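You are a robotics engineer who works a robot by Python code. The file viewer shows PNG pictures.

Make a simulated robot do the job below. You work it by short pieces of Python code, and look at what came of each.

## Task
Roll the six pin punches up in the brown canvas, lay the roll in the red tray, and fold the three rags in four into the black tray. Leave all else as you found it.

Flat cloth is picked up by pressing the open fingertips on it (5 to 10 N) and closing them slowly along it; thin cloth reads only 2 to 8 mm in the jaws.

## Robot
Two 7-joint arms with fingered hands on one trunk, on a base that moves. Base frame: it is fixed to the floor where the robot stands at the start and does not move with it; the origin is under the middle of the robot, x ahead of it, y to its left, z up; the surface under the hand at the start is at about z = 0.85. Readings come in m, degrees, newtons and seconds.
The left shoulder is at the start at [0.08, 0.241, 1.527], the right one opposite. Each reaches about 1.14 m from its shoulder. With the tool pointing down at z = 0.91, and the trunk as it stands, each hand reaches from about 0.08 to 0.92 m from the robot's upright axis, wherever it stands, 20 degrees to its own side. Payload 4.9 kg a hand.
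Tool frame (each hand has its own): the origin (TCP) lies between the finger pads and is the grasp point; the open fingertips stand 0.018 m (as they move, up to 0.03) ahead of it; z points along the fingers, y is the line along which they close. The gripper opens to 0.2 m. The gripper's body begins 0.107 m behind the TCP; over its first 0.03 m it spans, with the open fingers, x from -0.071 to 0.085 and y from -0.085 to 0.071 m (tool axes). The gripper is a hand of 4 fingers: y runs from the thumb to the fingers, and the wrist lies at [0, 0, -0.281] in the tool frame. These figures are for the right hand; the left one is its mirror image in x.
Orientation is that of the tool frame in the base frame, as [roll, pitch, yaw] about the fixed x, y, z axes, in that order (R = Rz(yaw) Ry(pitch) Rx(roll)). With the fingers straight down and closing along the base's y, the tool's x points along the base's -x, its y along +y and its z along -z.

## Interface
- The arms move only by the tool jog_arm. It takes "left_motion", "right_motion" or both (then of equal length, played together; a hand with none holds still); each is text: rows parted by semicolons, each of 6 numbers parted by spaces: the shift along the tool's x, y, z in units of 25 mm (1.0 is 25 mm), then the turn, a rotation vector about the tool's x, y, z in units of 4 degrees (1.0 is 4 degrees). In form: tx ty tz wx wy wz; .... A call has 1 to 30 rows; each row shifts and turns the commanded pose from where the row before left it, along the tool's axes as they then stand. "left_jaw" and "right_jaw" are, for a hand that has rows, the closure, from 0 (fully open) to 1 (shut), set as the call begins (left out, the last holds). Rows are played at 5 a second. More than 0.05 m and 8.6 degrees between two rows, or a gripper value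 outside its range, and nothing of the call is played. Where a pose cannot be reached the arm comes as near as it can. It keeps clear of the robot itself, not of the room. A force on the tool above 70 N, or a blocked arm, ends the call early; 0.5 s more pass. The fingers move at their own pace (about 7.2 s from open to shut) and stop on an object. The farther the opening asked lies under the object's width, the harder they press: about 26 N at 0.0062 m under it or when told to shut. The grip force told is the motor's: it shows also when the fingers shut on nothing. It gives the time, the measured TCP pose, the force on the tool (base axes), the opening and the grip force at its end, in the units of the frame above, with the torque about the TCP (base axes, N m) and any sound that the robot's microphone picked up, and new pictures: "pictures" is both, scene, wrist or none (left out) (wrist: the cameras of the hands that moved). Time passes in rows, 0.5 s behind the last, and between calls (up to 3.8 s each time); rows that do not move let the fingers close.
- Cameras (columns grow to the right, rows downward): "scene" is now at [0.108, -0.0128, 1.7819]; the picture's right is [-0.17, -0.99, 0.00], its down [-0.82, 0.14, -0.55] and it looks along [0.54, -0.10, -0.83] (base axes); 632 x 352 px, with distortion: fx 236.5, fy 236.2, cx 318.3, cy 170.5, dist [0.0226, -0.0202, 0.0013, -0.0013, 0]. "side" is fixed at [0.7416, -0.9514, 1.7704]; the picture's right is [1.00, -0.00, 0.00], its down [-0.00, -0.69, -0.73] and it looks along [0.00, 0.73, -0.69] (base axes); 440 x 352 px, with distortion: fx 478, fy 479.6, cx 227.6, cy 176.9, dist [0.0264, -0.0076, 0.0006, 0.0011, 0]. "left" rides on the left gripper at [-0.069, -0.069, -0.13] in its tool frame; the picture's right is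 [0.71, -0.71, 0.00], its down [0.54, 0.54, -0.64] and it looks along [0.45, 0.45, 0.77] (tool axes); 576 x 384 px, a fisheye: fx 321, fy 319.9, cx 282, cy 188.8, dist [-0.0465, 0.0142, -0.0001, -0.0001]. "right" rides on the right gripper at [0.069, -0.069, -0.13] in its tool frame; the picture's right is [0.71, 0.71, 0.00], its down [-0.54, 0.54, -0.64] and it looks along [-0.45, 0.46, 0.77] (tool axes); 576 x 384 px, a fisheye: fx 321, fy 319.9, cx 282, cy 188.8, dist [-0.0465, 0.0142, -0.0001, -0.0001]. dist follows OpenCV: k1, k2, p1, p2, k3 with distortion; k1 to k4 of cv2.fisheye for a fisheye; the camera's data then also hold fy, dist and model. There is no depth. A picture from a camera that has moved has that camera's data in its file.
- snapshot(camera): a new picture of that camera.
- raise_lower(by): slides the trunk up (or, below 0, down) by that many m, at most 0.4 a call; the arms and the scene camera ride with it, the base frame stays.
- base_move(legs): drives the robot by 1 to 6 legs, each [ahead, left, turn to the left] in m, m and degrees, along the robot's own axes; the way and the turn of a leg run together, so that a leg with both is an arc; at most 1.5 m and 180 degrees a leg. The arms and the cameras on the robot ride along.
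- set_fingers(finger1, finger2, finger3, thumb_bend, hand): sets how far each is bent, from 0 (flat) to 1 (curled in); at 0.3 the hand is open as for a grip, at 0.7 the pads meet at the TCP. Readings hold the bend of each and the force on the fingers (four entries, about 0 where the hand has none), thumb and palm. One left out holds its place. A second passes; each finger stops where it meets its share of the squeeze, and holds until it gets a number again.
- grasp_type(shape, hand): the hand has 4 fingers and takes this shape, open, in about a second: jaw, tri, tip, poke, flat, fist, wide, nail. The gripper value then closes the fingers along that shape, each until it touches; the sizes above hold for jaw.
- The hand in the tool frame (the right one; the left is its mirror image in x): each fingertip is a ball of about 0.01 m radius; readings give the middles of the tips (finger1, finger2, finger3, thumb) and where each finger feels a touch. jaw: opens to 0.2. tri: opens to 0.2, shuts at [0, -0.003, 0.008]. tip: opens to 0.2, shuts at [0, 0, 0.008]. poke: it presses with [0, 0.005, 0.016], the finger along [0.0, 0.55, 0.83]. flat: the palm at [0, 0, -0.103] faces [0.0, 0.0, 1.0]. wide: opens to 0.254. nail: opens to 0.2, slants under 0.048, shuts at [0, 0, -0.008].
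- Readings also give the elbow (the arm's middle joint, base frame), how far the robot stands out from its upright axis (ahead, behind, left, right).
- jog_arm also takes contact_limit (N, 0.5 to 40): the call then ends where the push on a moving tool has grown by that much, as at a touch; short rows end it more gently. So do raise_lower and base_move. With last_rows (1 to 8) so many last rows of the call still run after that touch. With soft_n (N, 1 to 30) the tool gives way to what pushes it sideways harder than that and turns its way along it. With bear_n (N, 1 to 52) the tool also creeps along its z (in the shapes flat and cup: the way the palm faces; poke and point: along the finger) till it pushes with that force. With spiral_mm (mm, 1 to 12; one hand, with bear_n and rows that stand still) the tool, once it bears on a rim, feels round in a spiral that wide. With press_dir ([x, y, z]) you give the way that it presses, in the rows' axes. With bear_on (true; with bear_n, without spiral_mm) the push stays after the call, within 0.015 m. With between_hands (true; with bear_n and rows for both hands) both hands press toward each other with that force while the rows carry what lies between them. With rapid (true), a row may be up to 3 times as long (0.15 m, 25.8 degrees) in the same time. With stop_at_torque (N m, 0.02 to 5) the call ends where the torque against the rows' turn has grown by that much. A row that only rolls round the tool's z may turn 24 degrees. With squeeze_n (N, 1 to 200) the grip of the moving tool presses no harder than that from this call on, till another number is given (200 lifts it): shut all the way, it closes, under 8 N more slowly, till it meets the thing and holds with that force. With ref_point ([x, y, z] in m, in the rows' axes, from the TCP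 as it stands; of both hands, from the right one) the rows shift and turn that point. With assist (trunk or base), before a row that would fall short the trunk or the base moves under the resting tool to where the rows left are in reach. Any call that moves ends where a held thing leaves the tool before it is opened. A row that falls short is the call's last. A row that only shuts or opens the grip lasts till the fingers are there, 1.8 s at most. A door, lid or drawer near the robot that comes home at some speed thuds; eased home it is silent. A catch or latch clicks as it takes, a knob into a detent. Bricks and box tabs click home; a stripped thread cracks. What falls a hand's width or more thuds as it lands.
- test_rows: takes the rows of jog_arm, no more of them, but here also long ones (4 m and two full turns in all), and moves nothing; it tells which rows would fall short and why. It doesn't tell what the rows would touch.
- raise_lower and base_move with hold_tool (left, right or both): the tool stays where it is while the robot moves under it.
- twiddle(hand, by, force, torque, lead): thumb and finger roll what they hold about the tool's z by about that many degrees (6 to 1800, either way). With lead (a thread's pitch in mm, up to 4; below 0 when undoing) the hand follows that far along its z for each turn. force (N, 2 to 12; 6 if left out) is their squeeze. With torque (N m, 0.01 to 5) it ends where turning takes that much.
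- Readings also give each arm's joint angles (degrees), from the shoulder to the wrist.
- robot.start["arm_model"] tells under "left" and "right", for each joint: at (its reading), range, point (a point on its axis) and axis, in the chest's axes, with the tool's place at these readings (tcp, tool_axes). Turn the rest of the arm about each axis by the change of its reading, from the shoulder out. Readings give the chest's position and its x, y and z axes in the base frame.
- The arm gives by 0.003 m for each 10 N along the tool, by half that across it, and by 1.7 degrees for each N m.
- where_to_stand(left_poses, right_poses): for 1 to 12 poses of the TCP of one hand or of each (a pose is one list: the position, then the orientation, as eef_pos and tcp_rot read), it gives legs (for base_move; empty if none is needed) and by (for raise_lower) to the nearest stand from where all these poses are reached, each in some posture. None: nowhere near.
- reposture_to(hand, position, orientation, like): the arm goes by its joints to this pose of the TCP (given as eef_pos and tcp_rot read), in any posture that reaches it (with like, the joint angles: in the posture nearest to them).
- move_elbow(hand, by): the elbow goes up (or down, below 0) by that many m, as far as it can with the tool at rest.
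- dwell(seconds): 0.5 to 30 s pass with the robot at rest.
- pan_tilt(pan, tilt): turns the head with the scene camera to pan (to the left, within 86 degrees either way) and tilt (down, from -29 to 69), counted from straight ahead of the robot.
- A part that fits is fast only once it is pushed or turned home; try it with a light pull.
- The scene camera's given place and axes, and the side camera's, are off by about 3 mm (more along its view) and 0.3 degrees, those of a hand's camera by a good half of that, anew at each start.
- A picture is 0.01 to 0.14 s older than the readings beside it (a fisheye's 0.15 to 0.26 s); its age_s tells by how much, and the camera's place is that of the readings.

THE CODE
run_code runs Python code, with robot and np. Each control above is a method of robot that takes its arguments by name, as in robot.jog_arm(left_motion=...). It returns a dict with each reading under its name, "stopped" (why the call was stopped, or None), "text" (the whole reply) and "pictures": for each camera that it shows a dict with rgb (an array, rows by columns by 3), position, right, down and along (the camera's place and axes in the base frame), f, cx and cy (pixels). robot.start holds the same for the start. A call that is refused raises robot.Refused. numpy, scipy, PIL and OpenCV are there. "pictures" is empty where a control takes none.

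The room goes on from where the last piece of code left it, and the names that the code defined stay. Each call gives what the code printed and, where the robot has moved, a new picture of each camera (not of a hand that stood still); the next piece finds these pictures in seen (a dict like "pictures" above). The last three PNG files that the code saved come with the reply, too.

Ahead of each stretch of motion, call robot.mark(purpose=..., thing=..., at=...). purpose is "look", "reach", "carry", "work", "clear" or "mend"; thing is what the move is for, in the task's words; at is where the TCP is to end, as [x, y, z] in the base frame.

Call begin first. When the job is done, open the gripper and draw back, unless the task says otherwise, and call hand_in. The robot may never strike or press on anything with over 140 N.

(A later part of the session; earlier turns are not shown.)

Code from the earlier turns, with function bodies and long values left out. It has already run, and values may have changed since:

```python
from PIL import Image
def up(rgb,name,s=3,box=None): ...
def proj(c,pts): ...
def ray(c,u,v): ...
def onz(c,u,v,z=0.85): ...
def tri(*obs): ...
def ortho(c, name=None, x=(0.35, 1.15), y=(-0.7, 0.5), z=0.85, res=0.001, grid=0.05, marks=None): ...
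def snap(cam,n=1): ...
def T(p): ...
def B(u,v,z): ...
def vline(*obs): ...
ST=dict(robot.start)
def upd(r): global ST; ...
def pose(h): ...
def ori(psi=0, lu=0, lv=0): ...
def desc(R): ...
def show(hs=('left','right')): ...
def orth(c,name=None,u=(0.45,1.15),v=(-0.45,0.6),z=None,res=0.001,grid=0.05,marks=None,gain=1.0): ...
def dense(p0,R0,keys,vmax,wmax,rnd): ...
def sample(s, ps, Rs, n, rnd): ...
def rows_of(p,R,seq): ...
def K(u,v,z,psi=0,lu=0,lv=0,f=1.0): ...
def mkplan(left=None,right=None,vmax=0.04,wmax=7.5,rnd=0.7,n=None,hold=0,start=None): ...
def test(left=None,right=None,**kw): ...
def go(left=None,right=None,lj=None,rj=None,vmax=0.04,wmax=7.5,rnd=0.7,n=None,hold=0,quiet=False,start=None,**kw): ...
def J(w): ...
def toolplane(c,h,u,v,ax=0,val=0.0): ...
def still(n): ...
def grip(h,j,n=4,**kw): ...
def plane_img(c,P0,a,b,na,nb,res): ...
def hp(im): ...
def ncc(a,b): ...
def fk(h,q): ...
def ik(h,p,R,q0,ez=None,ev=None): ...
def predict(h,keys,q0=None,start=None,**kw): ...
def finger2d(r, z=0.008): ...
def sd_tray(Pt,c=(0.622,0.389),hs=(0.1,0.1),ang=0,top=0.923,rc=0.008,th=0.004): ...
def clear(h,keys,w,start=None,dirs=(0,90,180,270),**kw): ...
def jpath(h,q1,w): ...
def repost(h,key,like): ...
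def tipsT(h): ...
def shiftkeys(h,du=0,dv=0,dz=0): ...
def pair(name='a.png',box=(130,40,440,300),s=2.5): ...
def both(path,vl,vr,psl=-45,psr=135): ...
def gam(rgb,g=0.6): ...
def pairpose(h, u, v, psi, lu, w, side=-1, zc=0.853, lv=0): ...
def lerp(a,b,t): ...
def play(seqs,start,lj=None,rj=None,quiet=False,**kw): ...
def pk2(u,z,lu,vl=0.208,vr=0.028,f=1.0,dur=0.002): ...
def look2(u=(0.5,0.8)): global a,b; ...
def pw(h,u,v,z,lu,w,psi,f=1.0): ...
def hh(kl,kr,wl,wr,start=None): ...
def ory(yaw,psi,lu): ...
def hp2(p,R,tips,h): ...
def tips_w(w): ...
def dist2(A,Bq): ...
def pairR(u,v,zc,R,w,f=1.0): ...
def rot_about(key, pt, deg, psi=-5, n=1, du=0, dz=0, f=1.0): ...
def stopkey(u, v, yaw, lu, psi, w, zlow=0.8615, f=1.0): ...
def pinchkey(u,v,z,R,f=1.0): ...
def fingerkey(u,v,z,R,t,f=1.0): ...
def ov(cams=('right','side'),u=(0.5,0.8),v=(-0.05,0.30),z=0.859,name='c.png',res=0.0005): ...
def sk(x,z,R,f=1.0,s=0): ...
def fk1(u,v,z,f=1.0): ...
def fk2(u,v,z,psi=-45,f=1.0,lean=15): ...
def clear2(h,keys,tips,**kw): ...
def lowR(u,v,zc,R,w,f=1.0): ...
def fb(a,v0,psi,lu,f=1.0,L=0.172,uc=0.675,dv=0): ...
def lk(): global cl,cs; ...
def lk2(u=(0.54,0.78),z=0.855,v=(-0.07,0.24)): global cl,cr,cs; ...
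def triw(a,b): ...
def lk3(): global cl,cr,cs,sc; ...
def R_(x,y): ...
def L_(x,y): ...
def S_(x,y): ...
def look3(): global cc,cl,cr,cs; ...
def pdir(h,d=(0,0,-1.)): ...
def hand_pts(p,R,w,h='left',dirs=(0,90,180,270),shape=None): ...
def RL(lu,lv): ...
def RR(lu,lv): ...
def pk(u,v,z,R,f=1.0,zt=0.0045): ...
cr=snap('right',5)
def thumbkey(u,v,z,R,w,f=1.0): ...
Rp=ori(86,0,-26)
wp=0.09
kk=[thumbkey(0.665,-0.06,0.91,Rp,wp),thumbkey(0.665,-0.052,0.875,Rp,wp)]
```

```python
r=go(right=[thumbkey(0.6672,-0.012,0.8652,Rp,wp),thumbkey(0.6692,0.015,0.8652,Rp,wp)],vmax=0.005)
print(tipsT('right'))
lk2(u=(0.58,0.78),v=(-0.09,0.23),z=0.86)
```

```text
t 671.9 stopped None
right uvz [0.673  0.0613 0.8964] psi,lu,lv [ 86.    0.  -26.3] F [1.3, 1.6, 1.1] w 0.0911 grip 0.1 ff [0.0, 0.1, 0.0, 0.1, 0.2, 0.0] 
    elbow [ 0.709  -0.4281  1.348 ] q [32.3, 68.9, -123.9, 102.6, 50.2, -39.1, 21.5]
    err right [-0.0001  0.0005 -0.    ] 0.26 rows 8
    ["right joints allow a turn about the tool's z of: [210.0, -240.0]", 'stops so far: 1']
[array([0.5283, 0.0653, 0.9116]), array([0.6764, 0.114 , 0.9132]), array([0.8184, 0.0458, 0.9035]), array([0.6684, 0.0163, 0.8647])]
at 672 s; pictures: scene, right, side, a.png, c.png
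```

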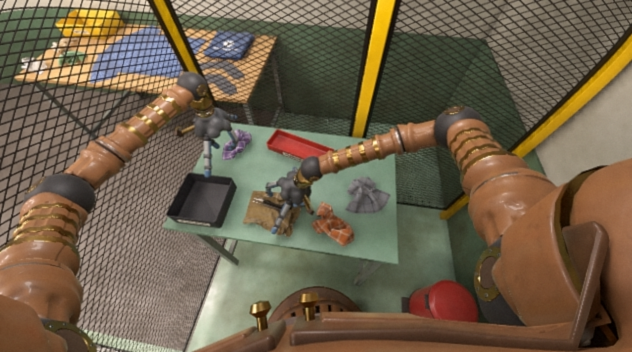

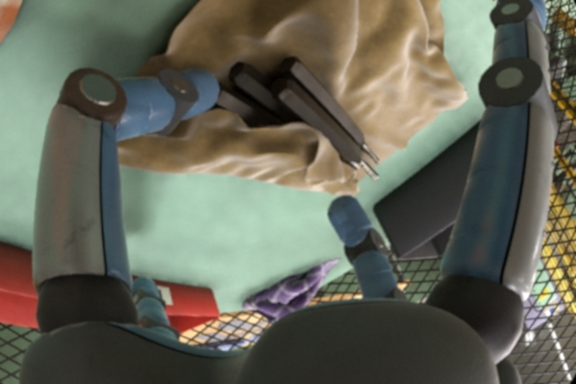

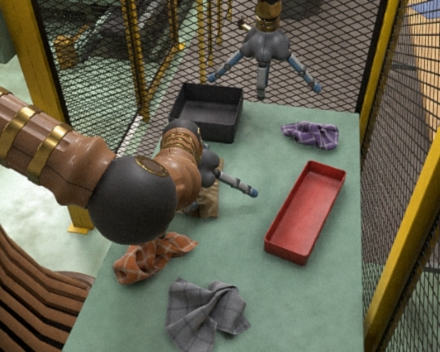

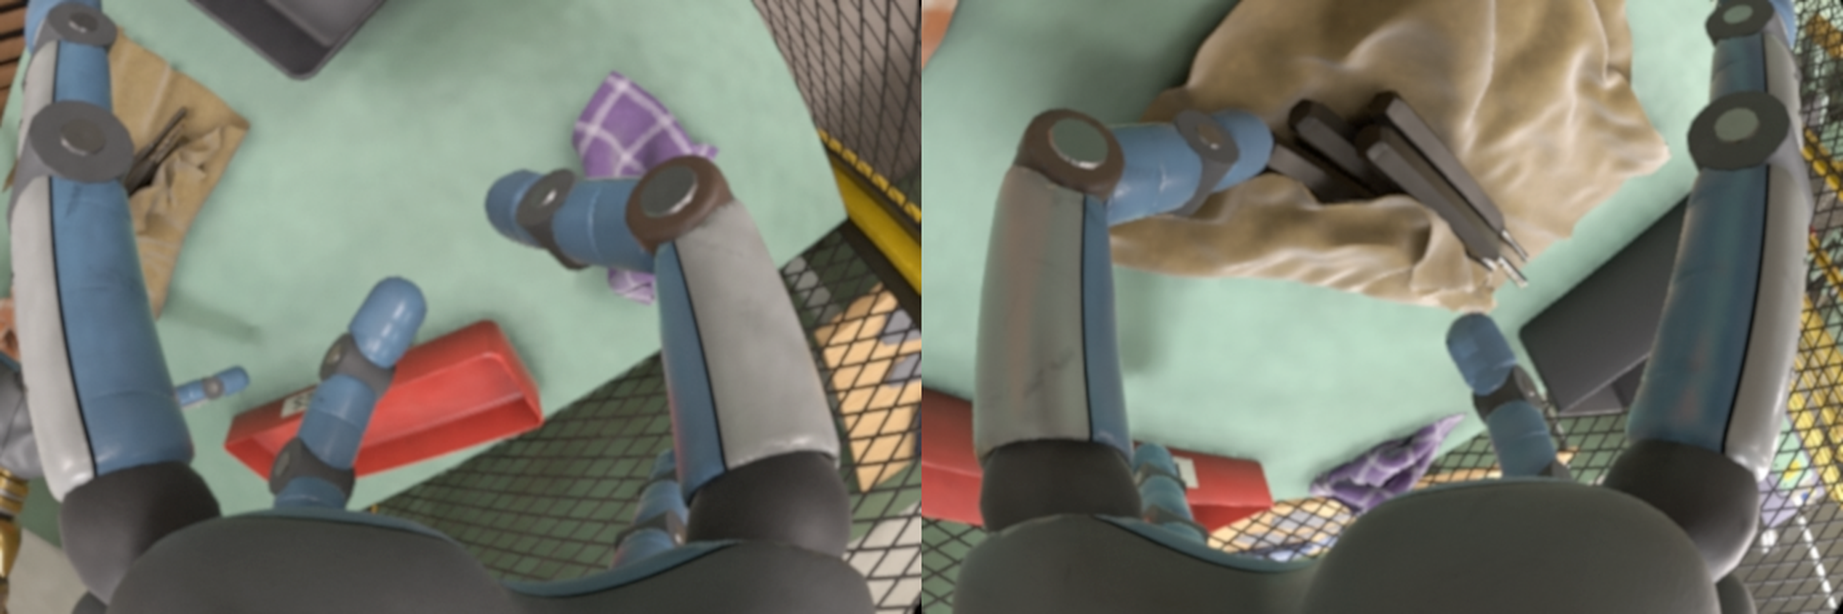

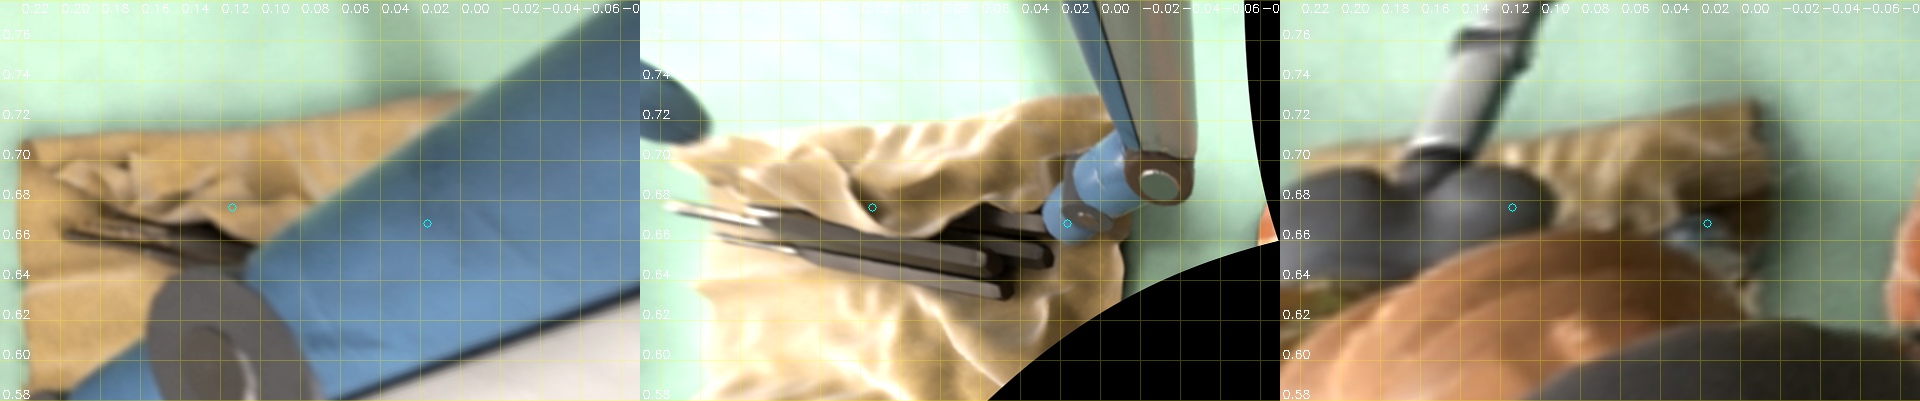

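```python
robot.mark(purpose='mend',thing='brown canvas (inner end)',at=[float(x) for x in B(0.675,0.115,0.89)])
kk=[thumbkey(0.668,0.006,0.872,Rp,wp,0.4),thumbkey(0.666,0.0,0.90,Rp,wp),pinchkey(0.672,0.11,0.93,ori(90,-5,0))]
hh(None,kk,0.035,0.06);clear('right',kk,0.06)
r=go(right=kk,rj=J(0.04),vmax=0.02,wmax=5)
print(tipsT('right'))
lk2(u=(0.56,0.76),v=(-0.05,0.25),z=0.865)
sc=snap('scene',16);up(gam(cr['rgb'],0.6),'b.png',4,(130,20,450,260))
```

```text
hand-hand mm [195. 193. 183. 169. 151. 135. 124.]
right clearance mm black,red,table,lfence,bfence [105.8  67.9  15.2 368.3 301.5] at rows [6 0 0 6 0]
t 674.8 stopped None
right uvz [0.6721 0.1102 0.9377] psi,lu,lv [90.  -4.9  0.5] F [0.3, 1.7, 0.6] w 0.0413 grip 0.0 ff [0.0, 0.1, 0.0, 0.1, 0.0, 0.0] 
    elbow [ 0.7239 -0.2475  1.417 ] q [7.8, 77.9, -118.1, 92.2, 69.9, -65.3, 21.4]
    err right [ 0.0008  0.0002 -0.0003] 0.51 rows 10
    ["right joints allow a turn about the tool's z of: [190.0, -190.0]", 'stops so far: 1']
[array([0.5258, 0.11  , 0.9392]), array([0.6728, 0.14  , 0.9297]), array([0.8163, 0.1098, 0.9634]), array([0.672 , 0.0798, 0.9294])]
at 675 s; pictures: scene, right, side, a.png, c.png, b.png
```

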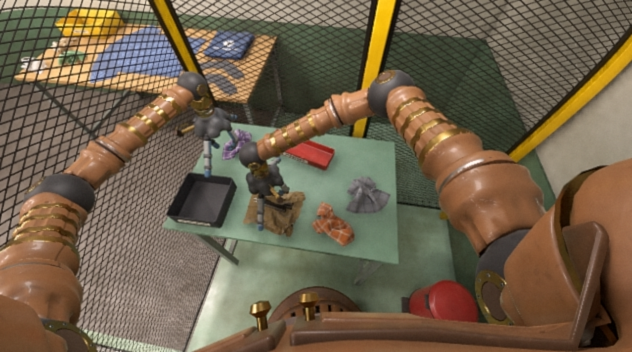

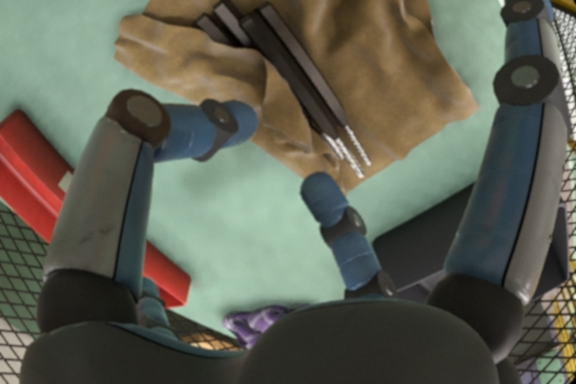

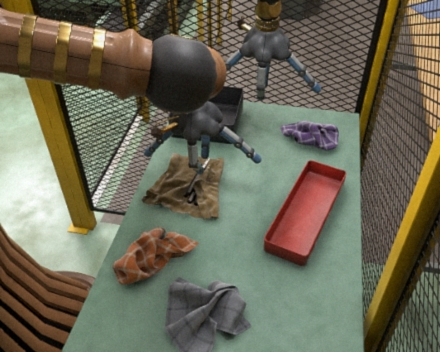

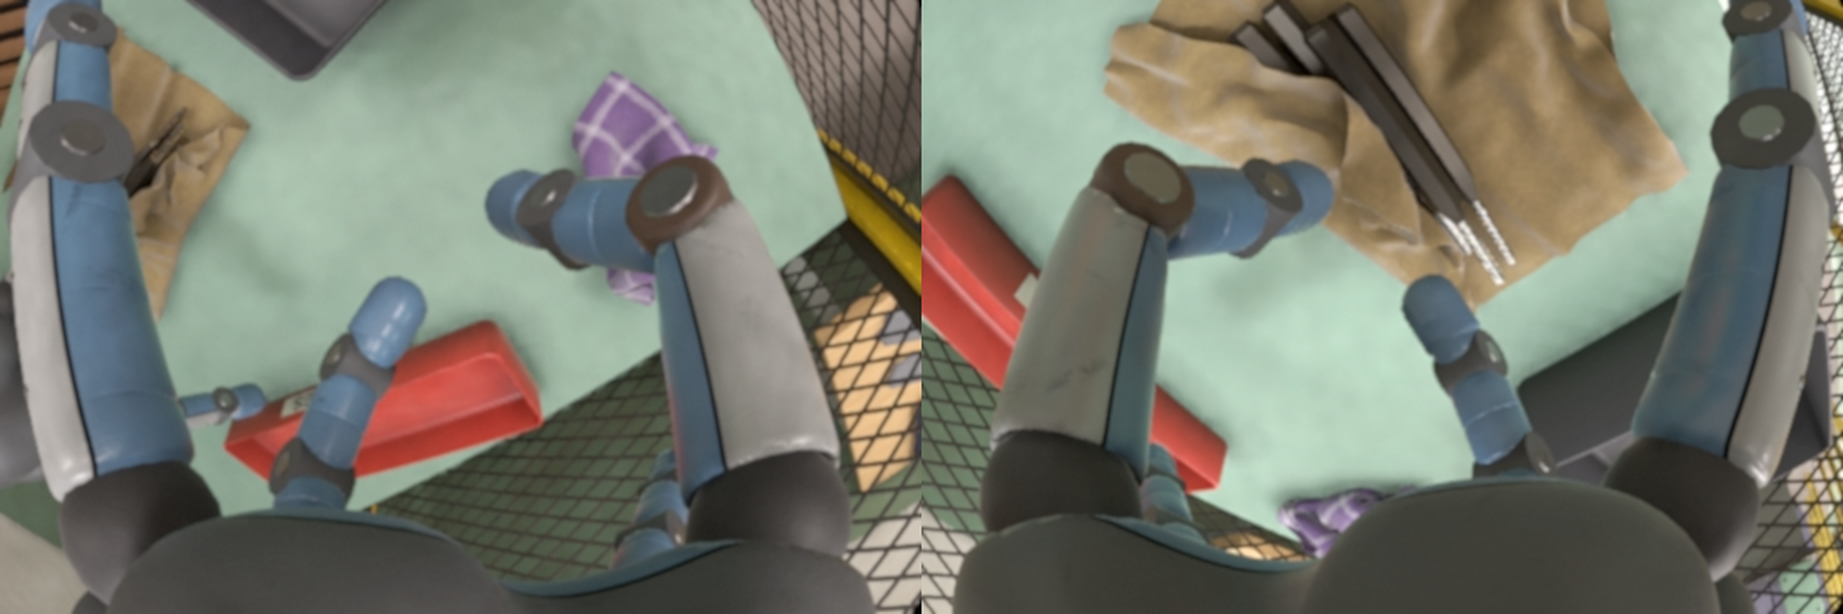

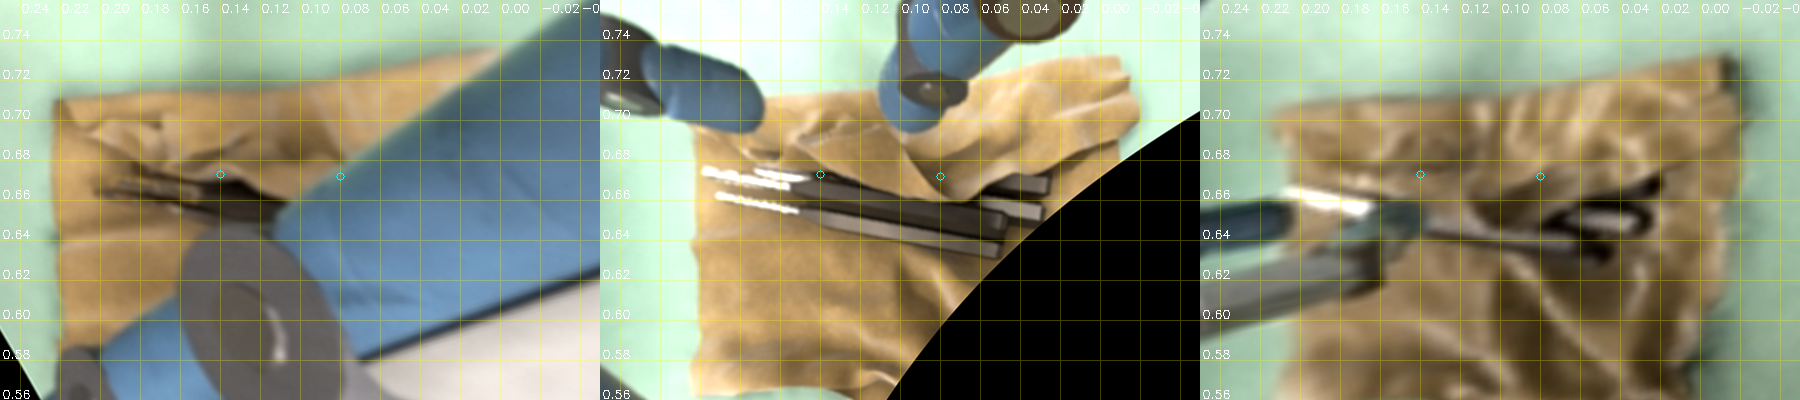

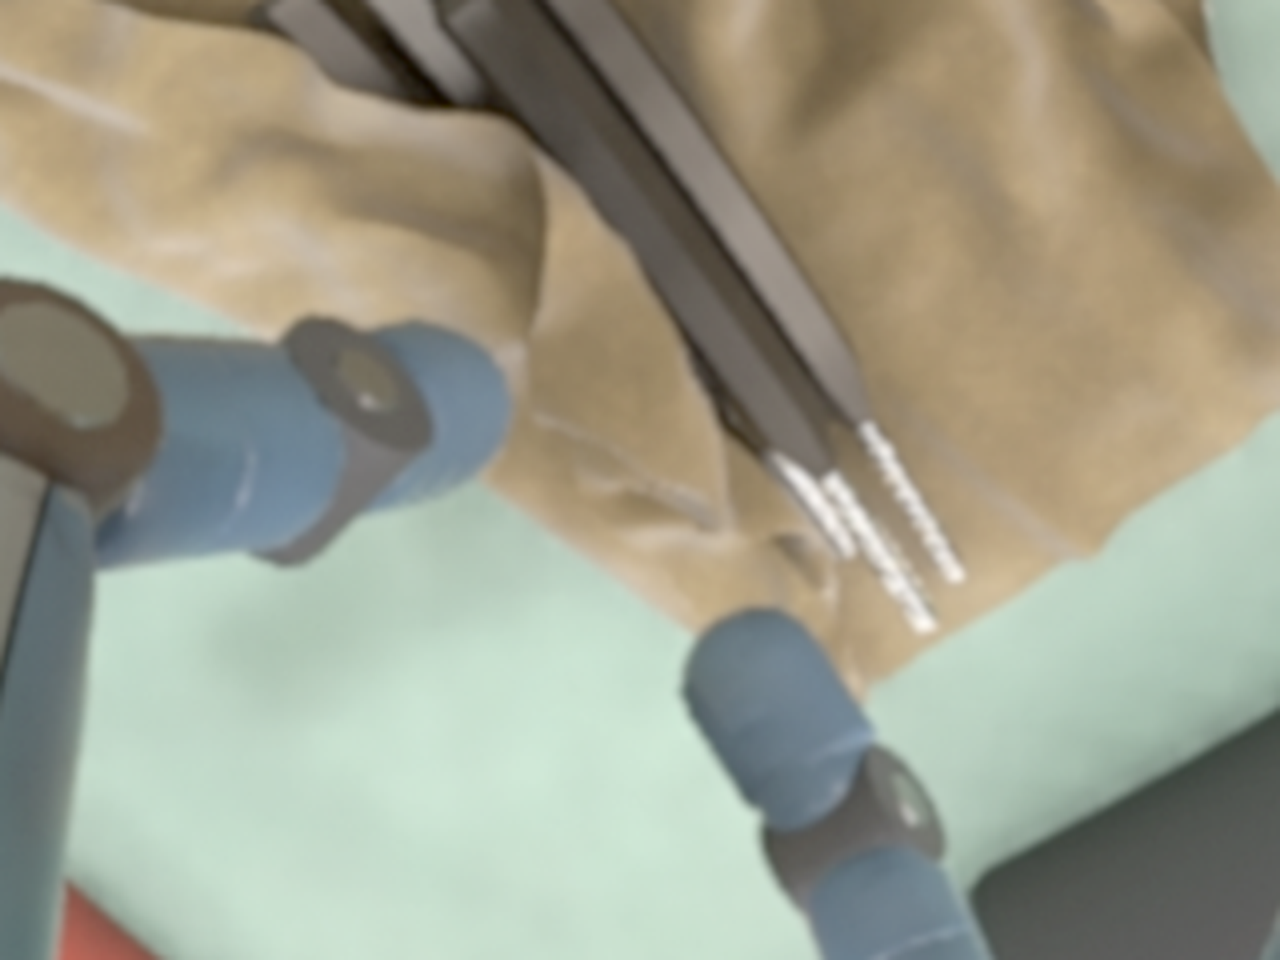

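```python
cs=snap('side',25);cl=snap('left',6)
up(gam(cs['rgb'],0.6),'a.png',16,(165,150,232,225))
up(gam(cl['rgb'],0.6),'b.png',10,(70,50,165,170))
for zz in (0.87,0.88,0.89):
    print(zz,T(onz(cr,260,51,zz)),T(onz(cr,265,75,zz)),T(onz(cr,261,105,zz)))
Image.fromarray(np.vstack([np.hstack([orth(c,None,u=(0.63,0.74),v=(0.02,0.2),z=zz,res=0.0004,gain=1.4,grid=0.02) for c in (cl,cr,cs)]) for zz in (0.865,0.875,0.885)])).save('c.png')
```

```text
0.87 [0.6566 0.0696 0.87  ] [0.6666 0.0834 0.87  ] [0.6849 0.097  0.87  ]
0.88 [0.6532 0.0682 0.88  ] [0.6627 0.0813 0.88  ] [0.6801 0.0942 0.88  ]
0.89 [0.6499 0.0669 0.89  ] [0.6589 0.0793 0.89  ] [0.6753 0.0914 0.89  ]
at 675 s; pictures: a.png, b.png, c.png
```

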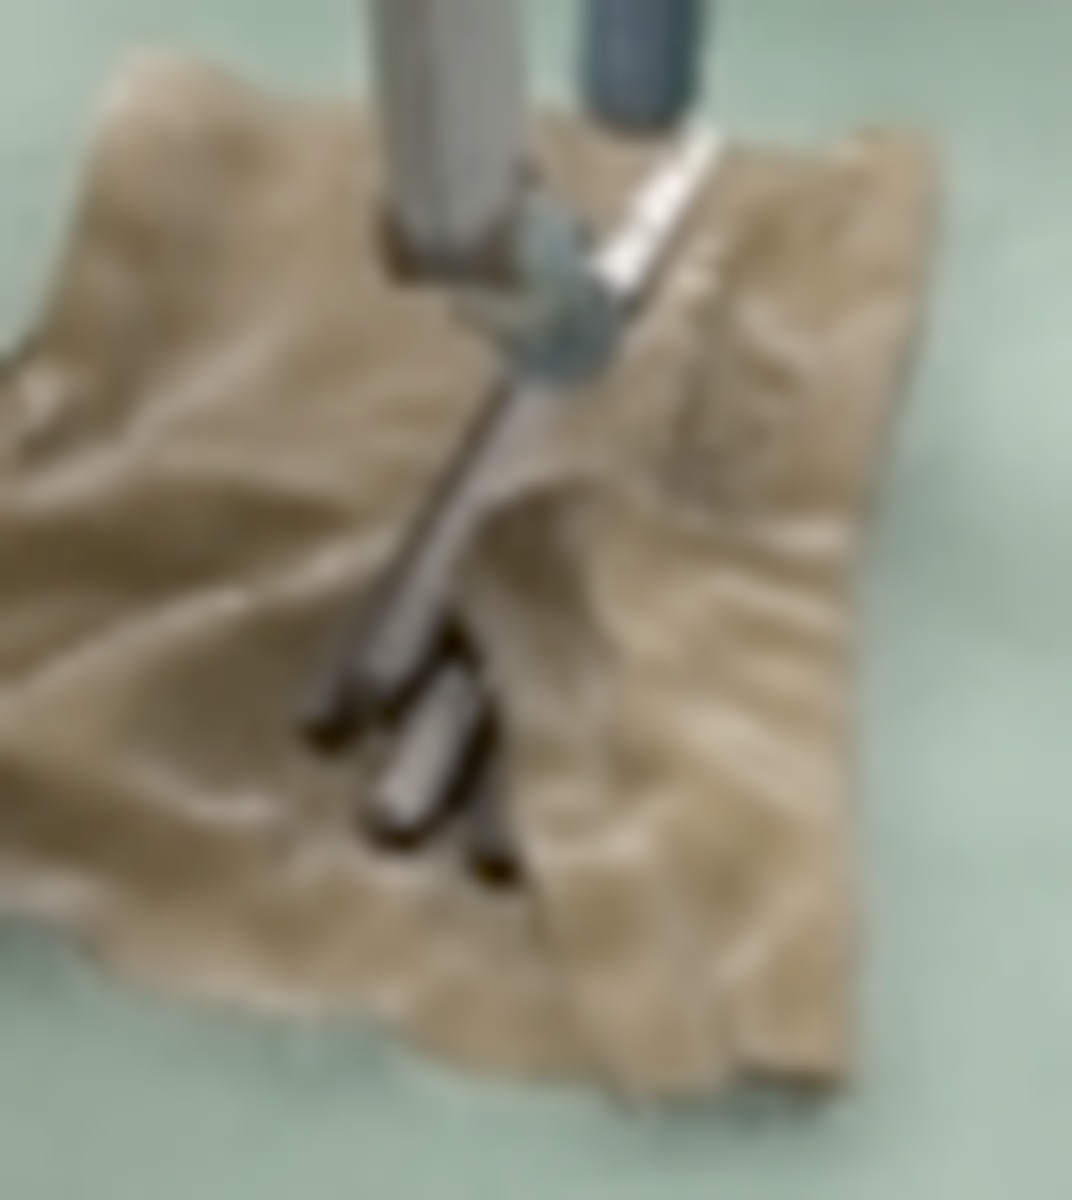

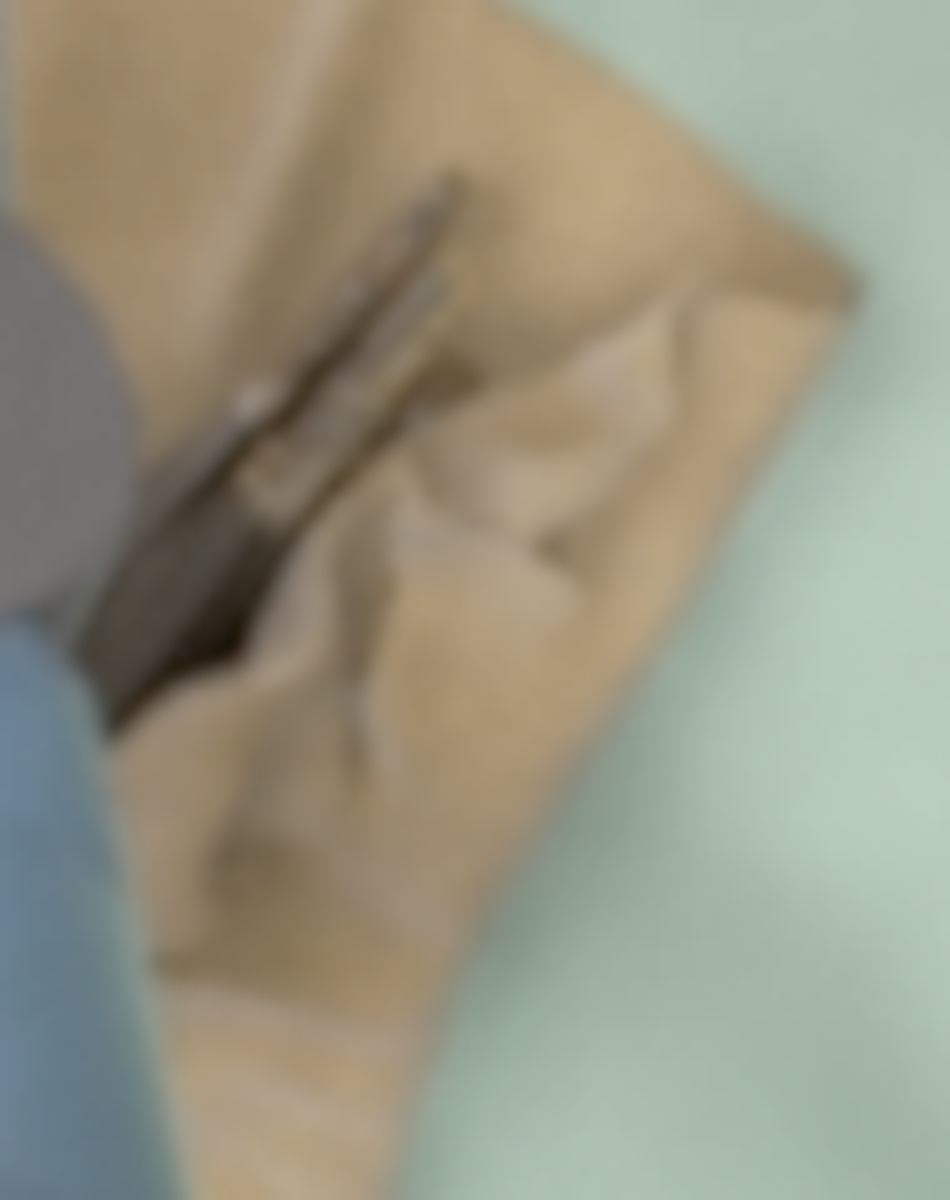

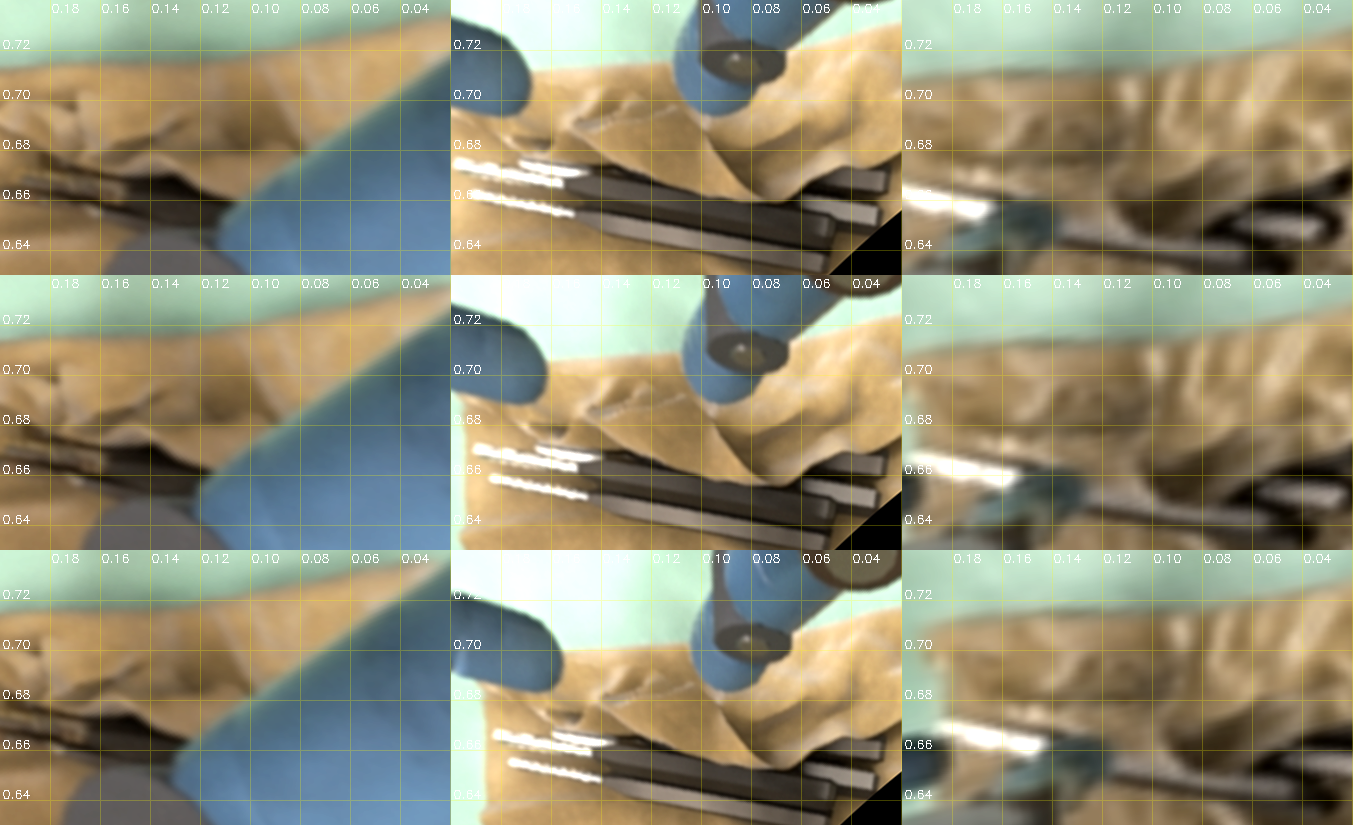

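```python
sc=snap('scene',25)
Image.fromarray(np.hstack([orth(c,None,u=(0.49,0.76),v=(-0.05,0.26),z=0.854,res=0.0005,gain=1.4,grid=0.02) for c in (sc,cr,cs)])).save('c.png')
up(gam(cs['rgb'],0.6),'a.png',12,(135,145,235,228))
up(gam(sc['rgb'],0.6),'b.png',14,(238,180,318,242))
```

```text
at 675 s; pictures: c.png, a.png, b.png
```

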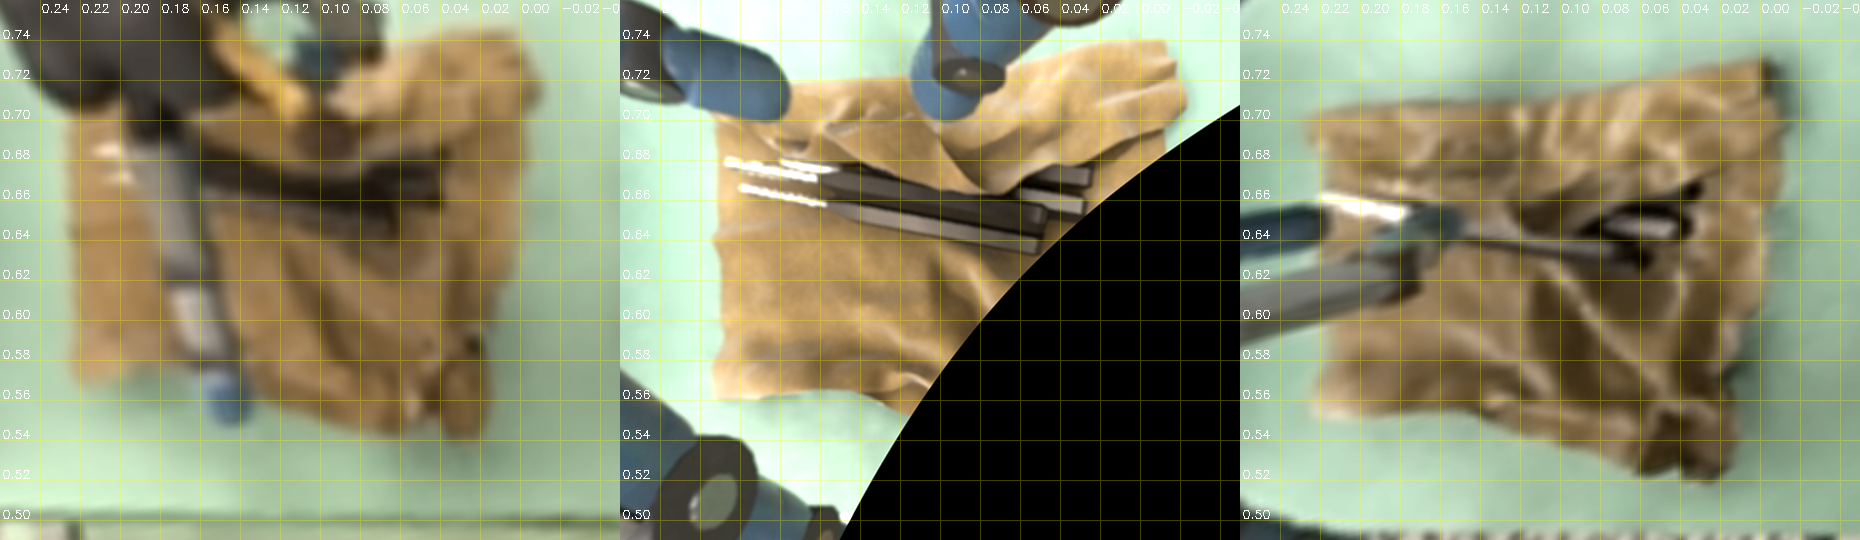

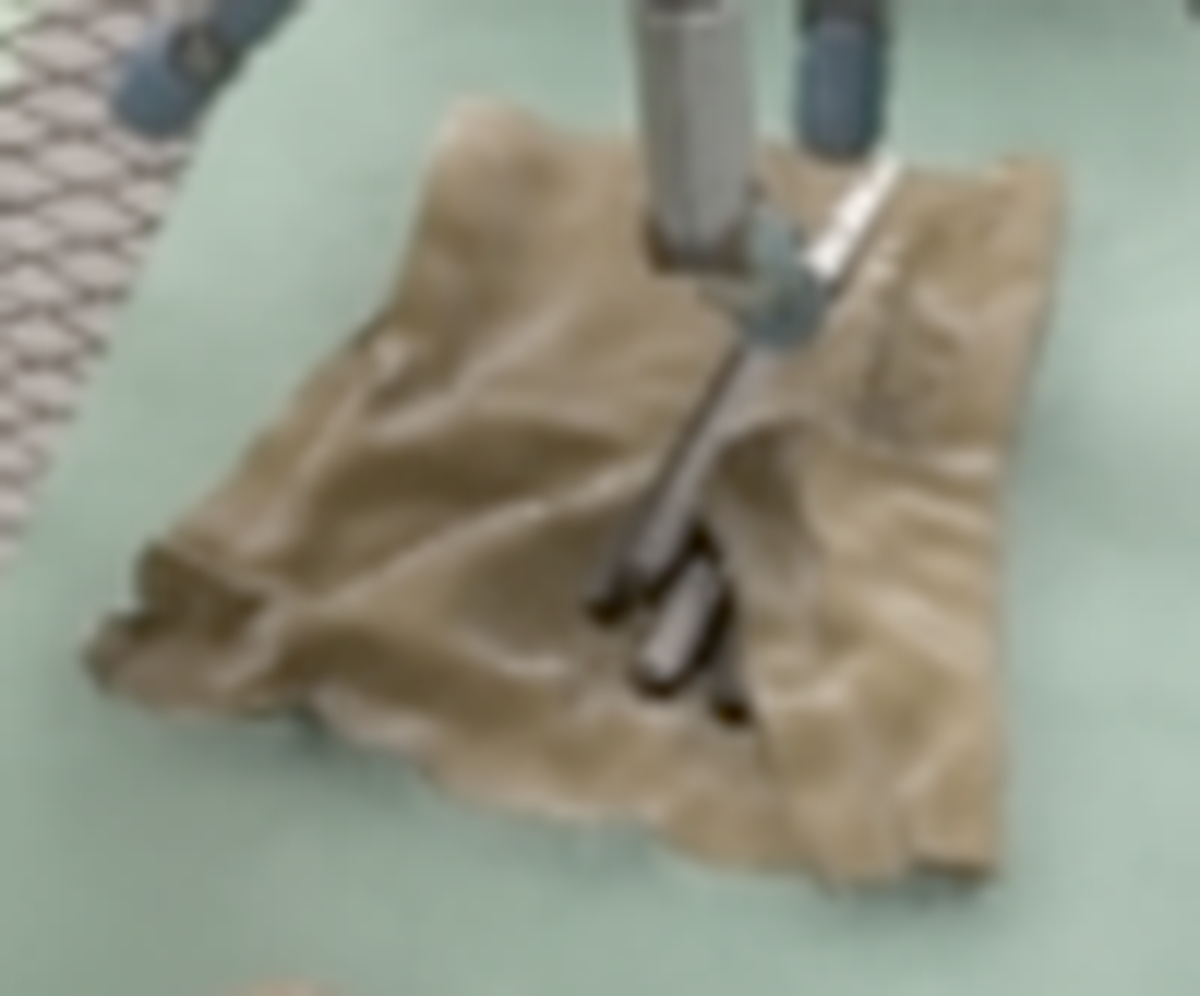

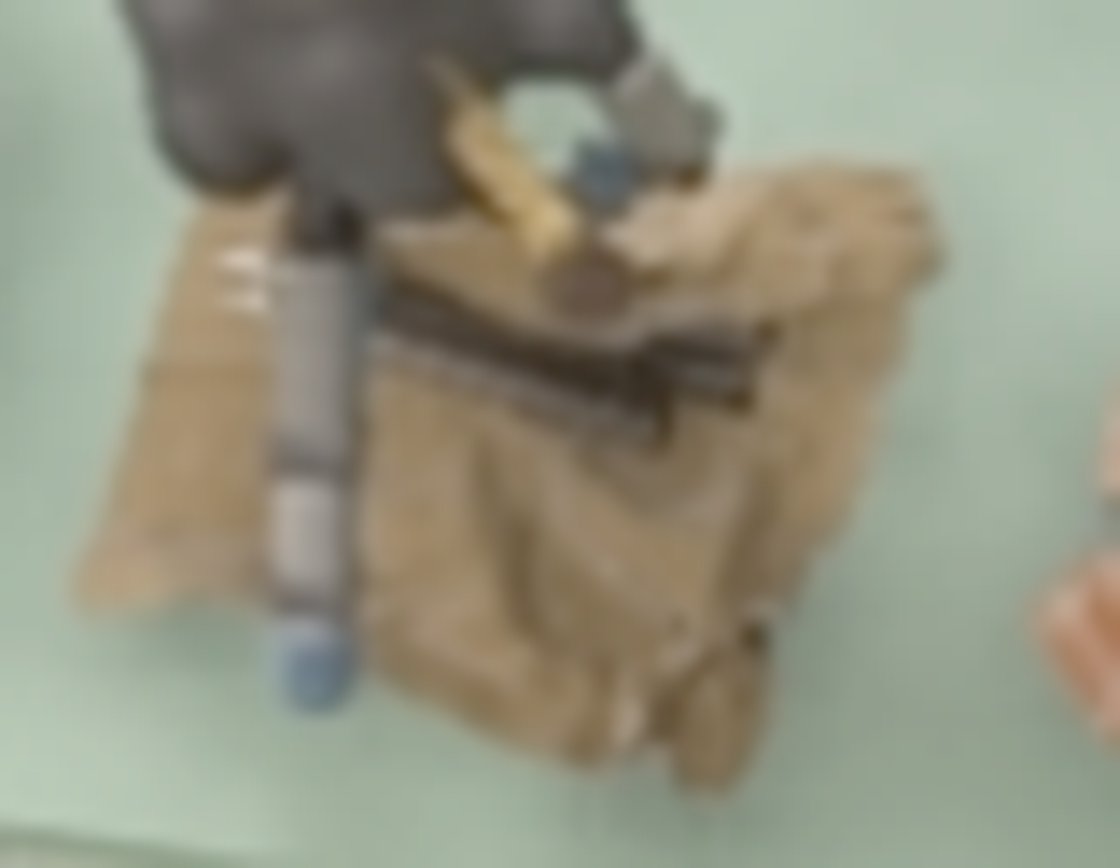

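```python
robot.mark(purpose='reach',thing='brown canvas (outer end)',at=[float(x) for x in B(0.543,0.046,0.868)])
Rr=ori(90,-12,0);Rl=ori(-90,-15,0)
kr=[pinchkey(0.58,0.06,0.92,Rr),pinchkey(0.545,0.046,0.905,Rr),pinchkey(0.543,0.046,0.885,Rr,0.5)]
kl=[pinchkey(0.66,0.25,1.0,ori(-90,-8,0)),pinchkey(0.575,0.215,0.955,Rl)]
hh(kl,kr,0.04,0.036);clear('left',kl,0.04);clear('right',kr,0.036);predict('left',kl);predict('right',kr)
```

```text
hand-hand mm [122. 119. 112. 104.  95.  84.  64.  42.  31.]
left clearance mm black,red,table,lfence,bfence [ 40.4 174.1  76.  159.8 185.6] at rows [8 1 8 0 0]
right clearance mm black,red,table,lfence,bfence [117.8 117.4  13.7 379.7 314.8] at rows [0 0 6 0 0]
left pred elbow v range 0.4263 0.445 end [0.1504 0.438  1.2331] q [  79.   51. -117.  125.   35.  -82.  -53.] maxerr 0.0
right pred elbow v range -0.2488 -0.2393 end [ 0.7065 -0.2393  1.3695] q [   6.   72. -126.  108.   49.  -72.   47.] maxerr 0.0
at 675 s; pictures: none, as the robot has not moved
```

```python
r=go(left=kl,right=kr,lj=J(0.04),rj=J(0.034),vmax=0.03)
print(tipsT('right'))
lk2(u=(0.49,0.76),v=(-0.05,0.26),z=0.855)
```

```text
t 677.5 stopped None
left uvz [0.5721 0.2152 0.9625] psi,lu,lv [-90.1 -15.1  -0.3] F [-0.5, -1.6, 0.5] w 0.0403 grip 0.0 ff [0.1, 0.0, 0.0, 0.0, 0.1, 0.1] 
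    elbow [0.1449 0.4329 1.232 ] q [79.9, 50.7, -117.8, 126.1, 33.9, -82.7, -53.6]
right uvz [0.542  0.0457 0.8926] psi,lu,lv [ 89.8 -11.9  -0.2] F [-0.9, 1.8, -0.2] w 0.0343 grip 0.1 ff [0.1, 0.0, 0.1, 0.0, 0.1, 0.0] 
    elbow [ 0.7074 -0.2404  1.373 ] q [5.9, 72.6, -126.9, 108.7, 49.1, -72.0, 48.1]
    err left [-0.0008  0.0002 -0.0002] 0.31 rows 11
    err right [ 0.0006 -0.0003 -0.0002] 0.27 rows 11
    ["left joints allow a turn about the tool's z of: [180.0, -250.0]", "right joints allow a turn about the tool's z of: [190.0, -240.0]", 'stops so far: 1']
[array([0.3964, 0.0462, 0.8768]), array([0.5433, 0.0728, 0.8849]), array([0.6805, 0.0453, 0.9324]), array([0.5438, 0.0191, 0.8844])]
at 677 s; pictures: scene, right, left, side, a.png, c.png
```

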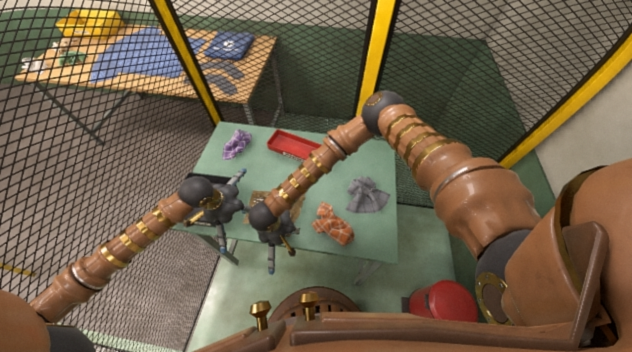

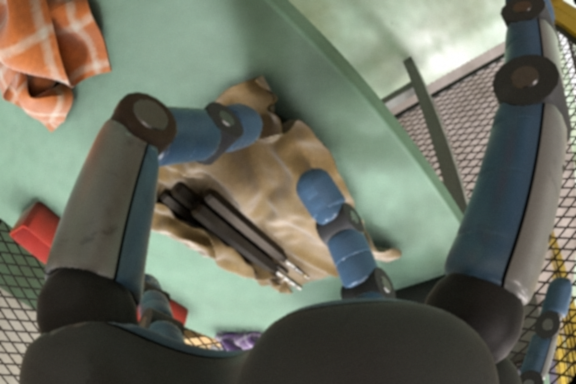

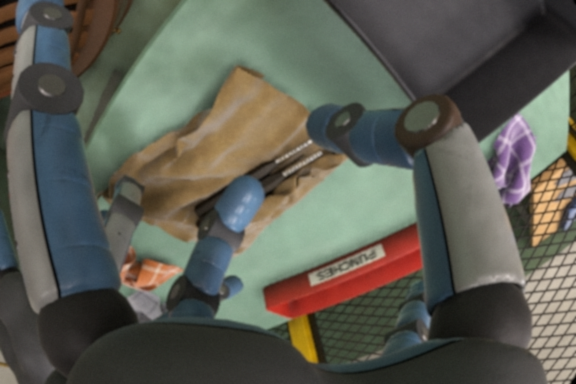

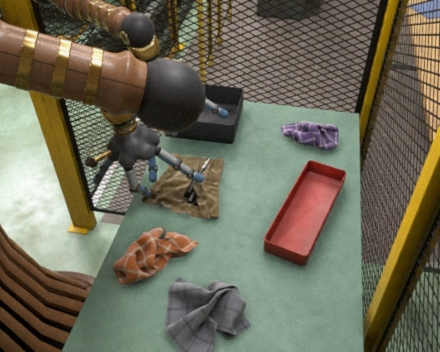

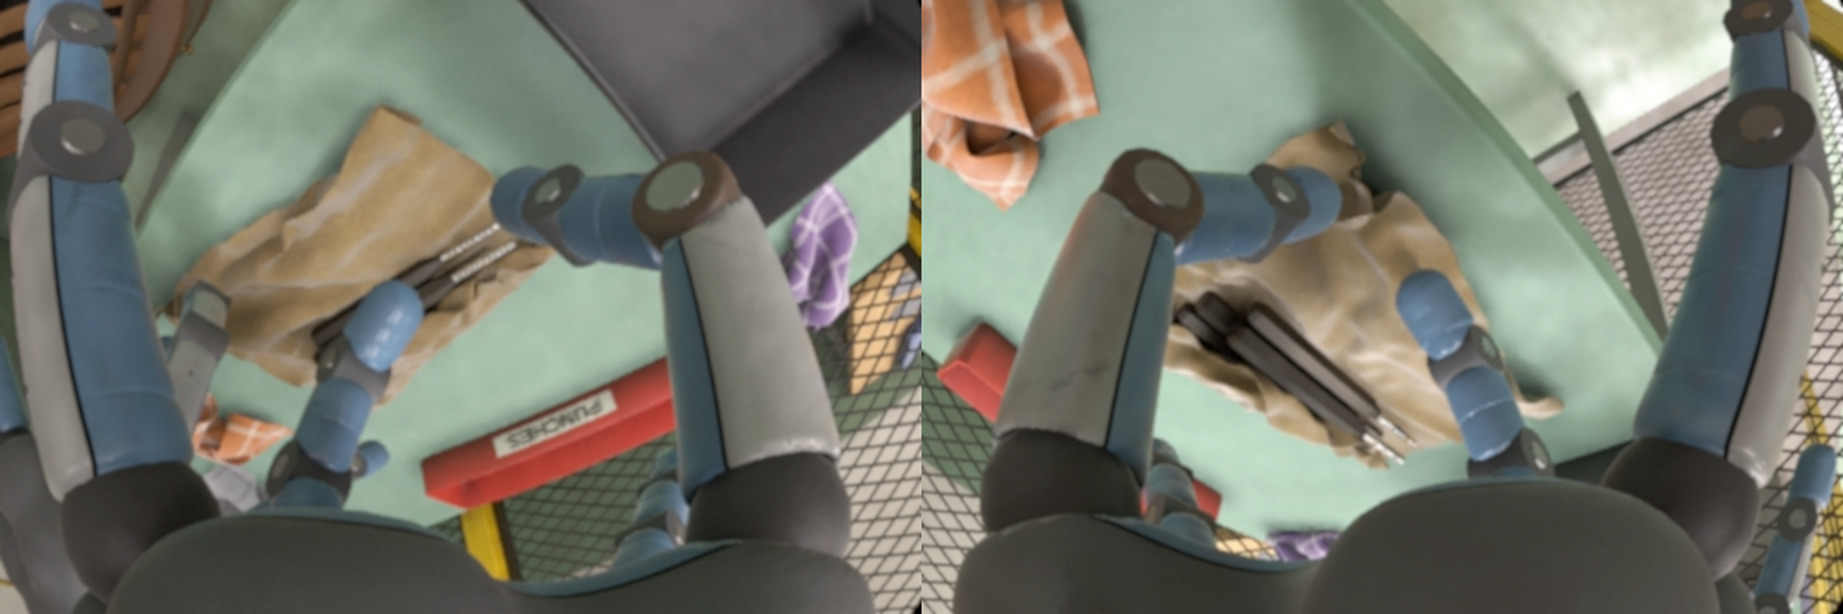

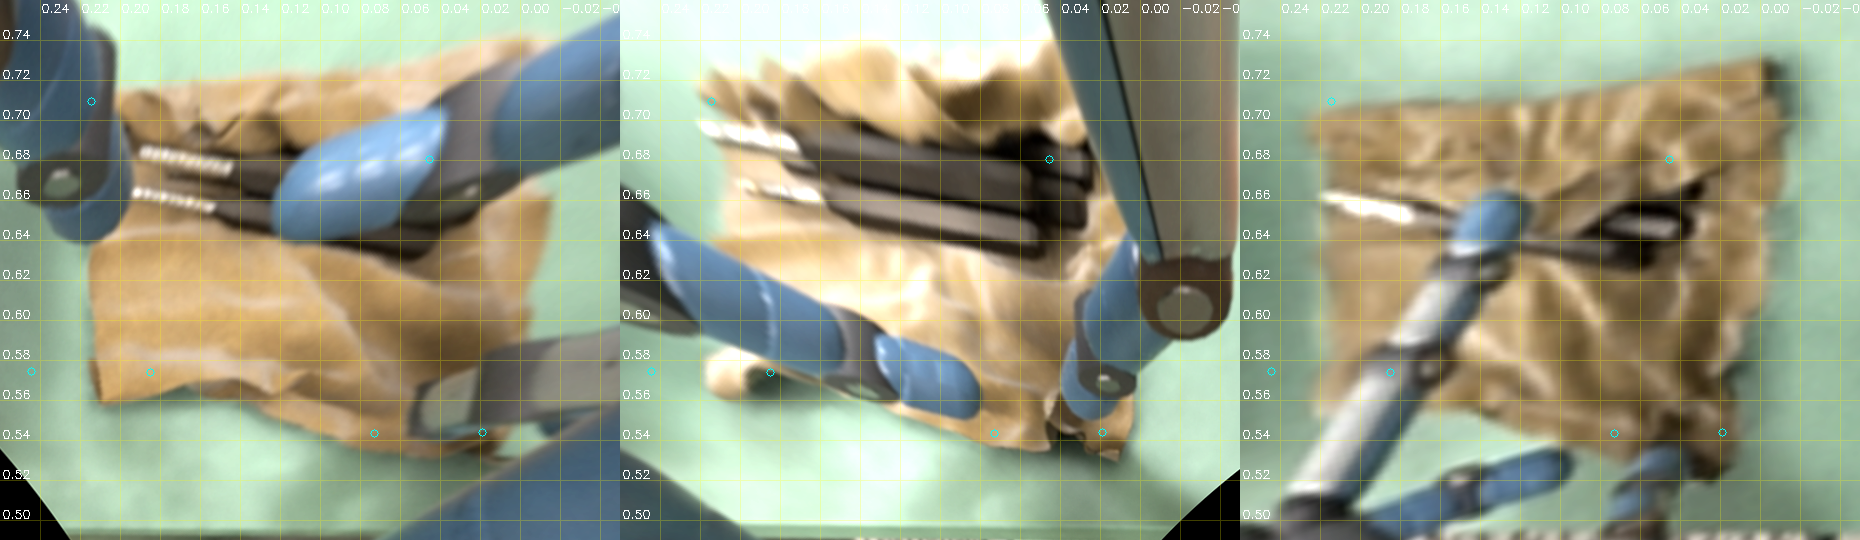

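```python
kR=pinchkey(0.545,0.045,0.8595,Rr)
r=go(right=[pinchkey(0.545,0.045,0.868,Rr),(kR[0],kR[1],0.5)],vmax=0.012,quiet=True)
r=grip('right',1.0,8,bear_n=7,press_dir=pdir('right'))
robot.mark(purpose='work',thing='brown canvas (outer end)',at=[float(x) for x in B(0.55,0.04,0.895)])
r=go(right=[pinchkey(0.548,0.044,0.875,Rr),pinchkey(0.553,0.040,0.89,ori(90,-12,-22))],vmax=0.01,wmax=5)
print(ST['right_fingertips'])
lk2(u=(0.49,0.76),v=(-0.05,0.26),z=0.855)
```

```text
t 682.0 stopped None
right uvz [0.5425 0.0455 0.8724] psi,lu,lv [ 90.  -12.5   0.2] F [-1.6, -0.1, 9.1] w 0.0 grip 26.4 ff [0.0, 2.0, 0.0, 0.0, 2.2, 0.1] 
    elbow [ 0.7012 -0.2344  1.361 ] q [4.8, 71.2, -128.0, 106.3, 48.2, -71.2, 48.1]
   tips [[0.1146, 0.0005, 0.0058], [0.0002, 0.0075, 0.0102], [-0.1239, -0.0005, 0.0033], [-0.0002, -0.0109, 0.01]]
t 684.3 stopped None
right uvz [0.5515 0.0368 0.8951] psi,lu,lv [ 90.4 -11.5 -22.3] F [0.2, 1.4, -2.7] w 0.0 grip 11.2 ff [0.0, 0.1, 0.0, 0.0, 0.0, 0.0] 
    elbow [ 0.7157 -0.3588  1.349 ] q [21.9, 70.0, -134.6, 118.2, 19.7, -59.2, 55.2]
    err right [ 0.0001 -0.0002 -0.0021] 0.57 rows 8
    ["right joints allow a turn about the tool's z of: [190.0, -250.0]", 'stops so far: 1']
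[[0.1148, 0.0004, 0.0062], [0.0001, 0.008, 0.011], [-0.1239, -0.0005, 0.0033], [-0.0001, -0.0092, 0.011]]
at 684 s; pictures: scene, right, side, a.png, c.png
```

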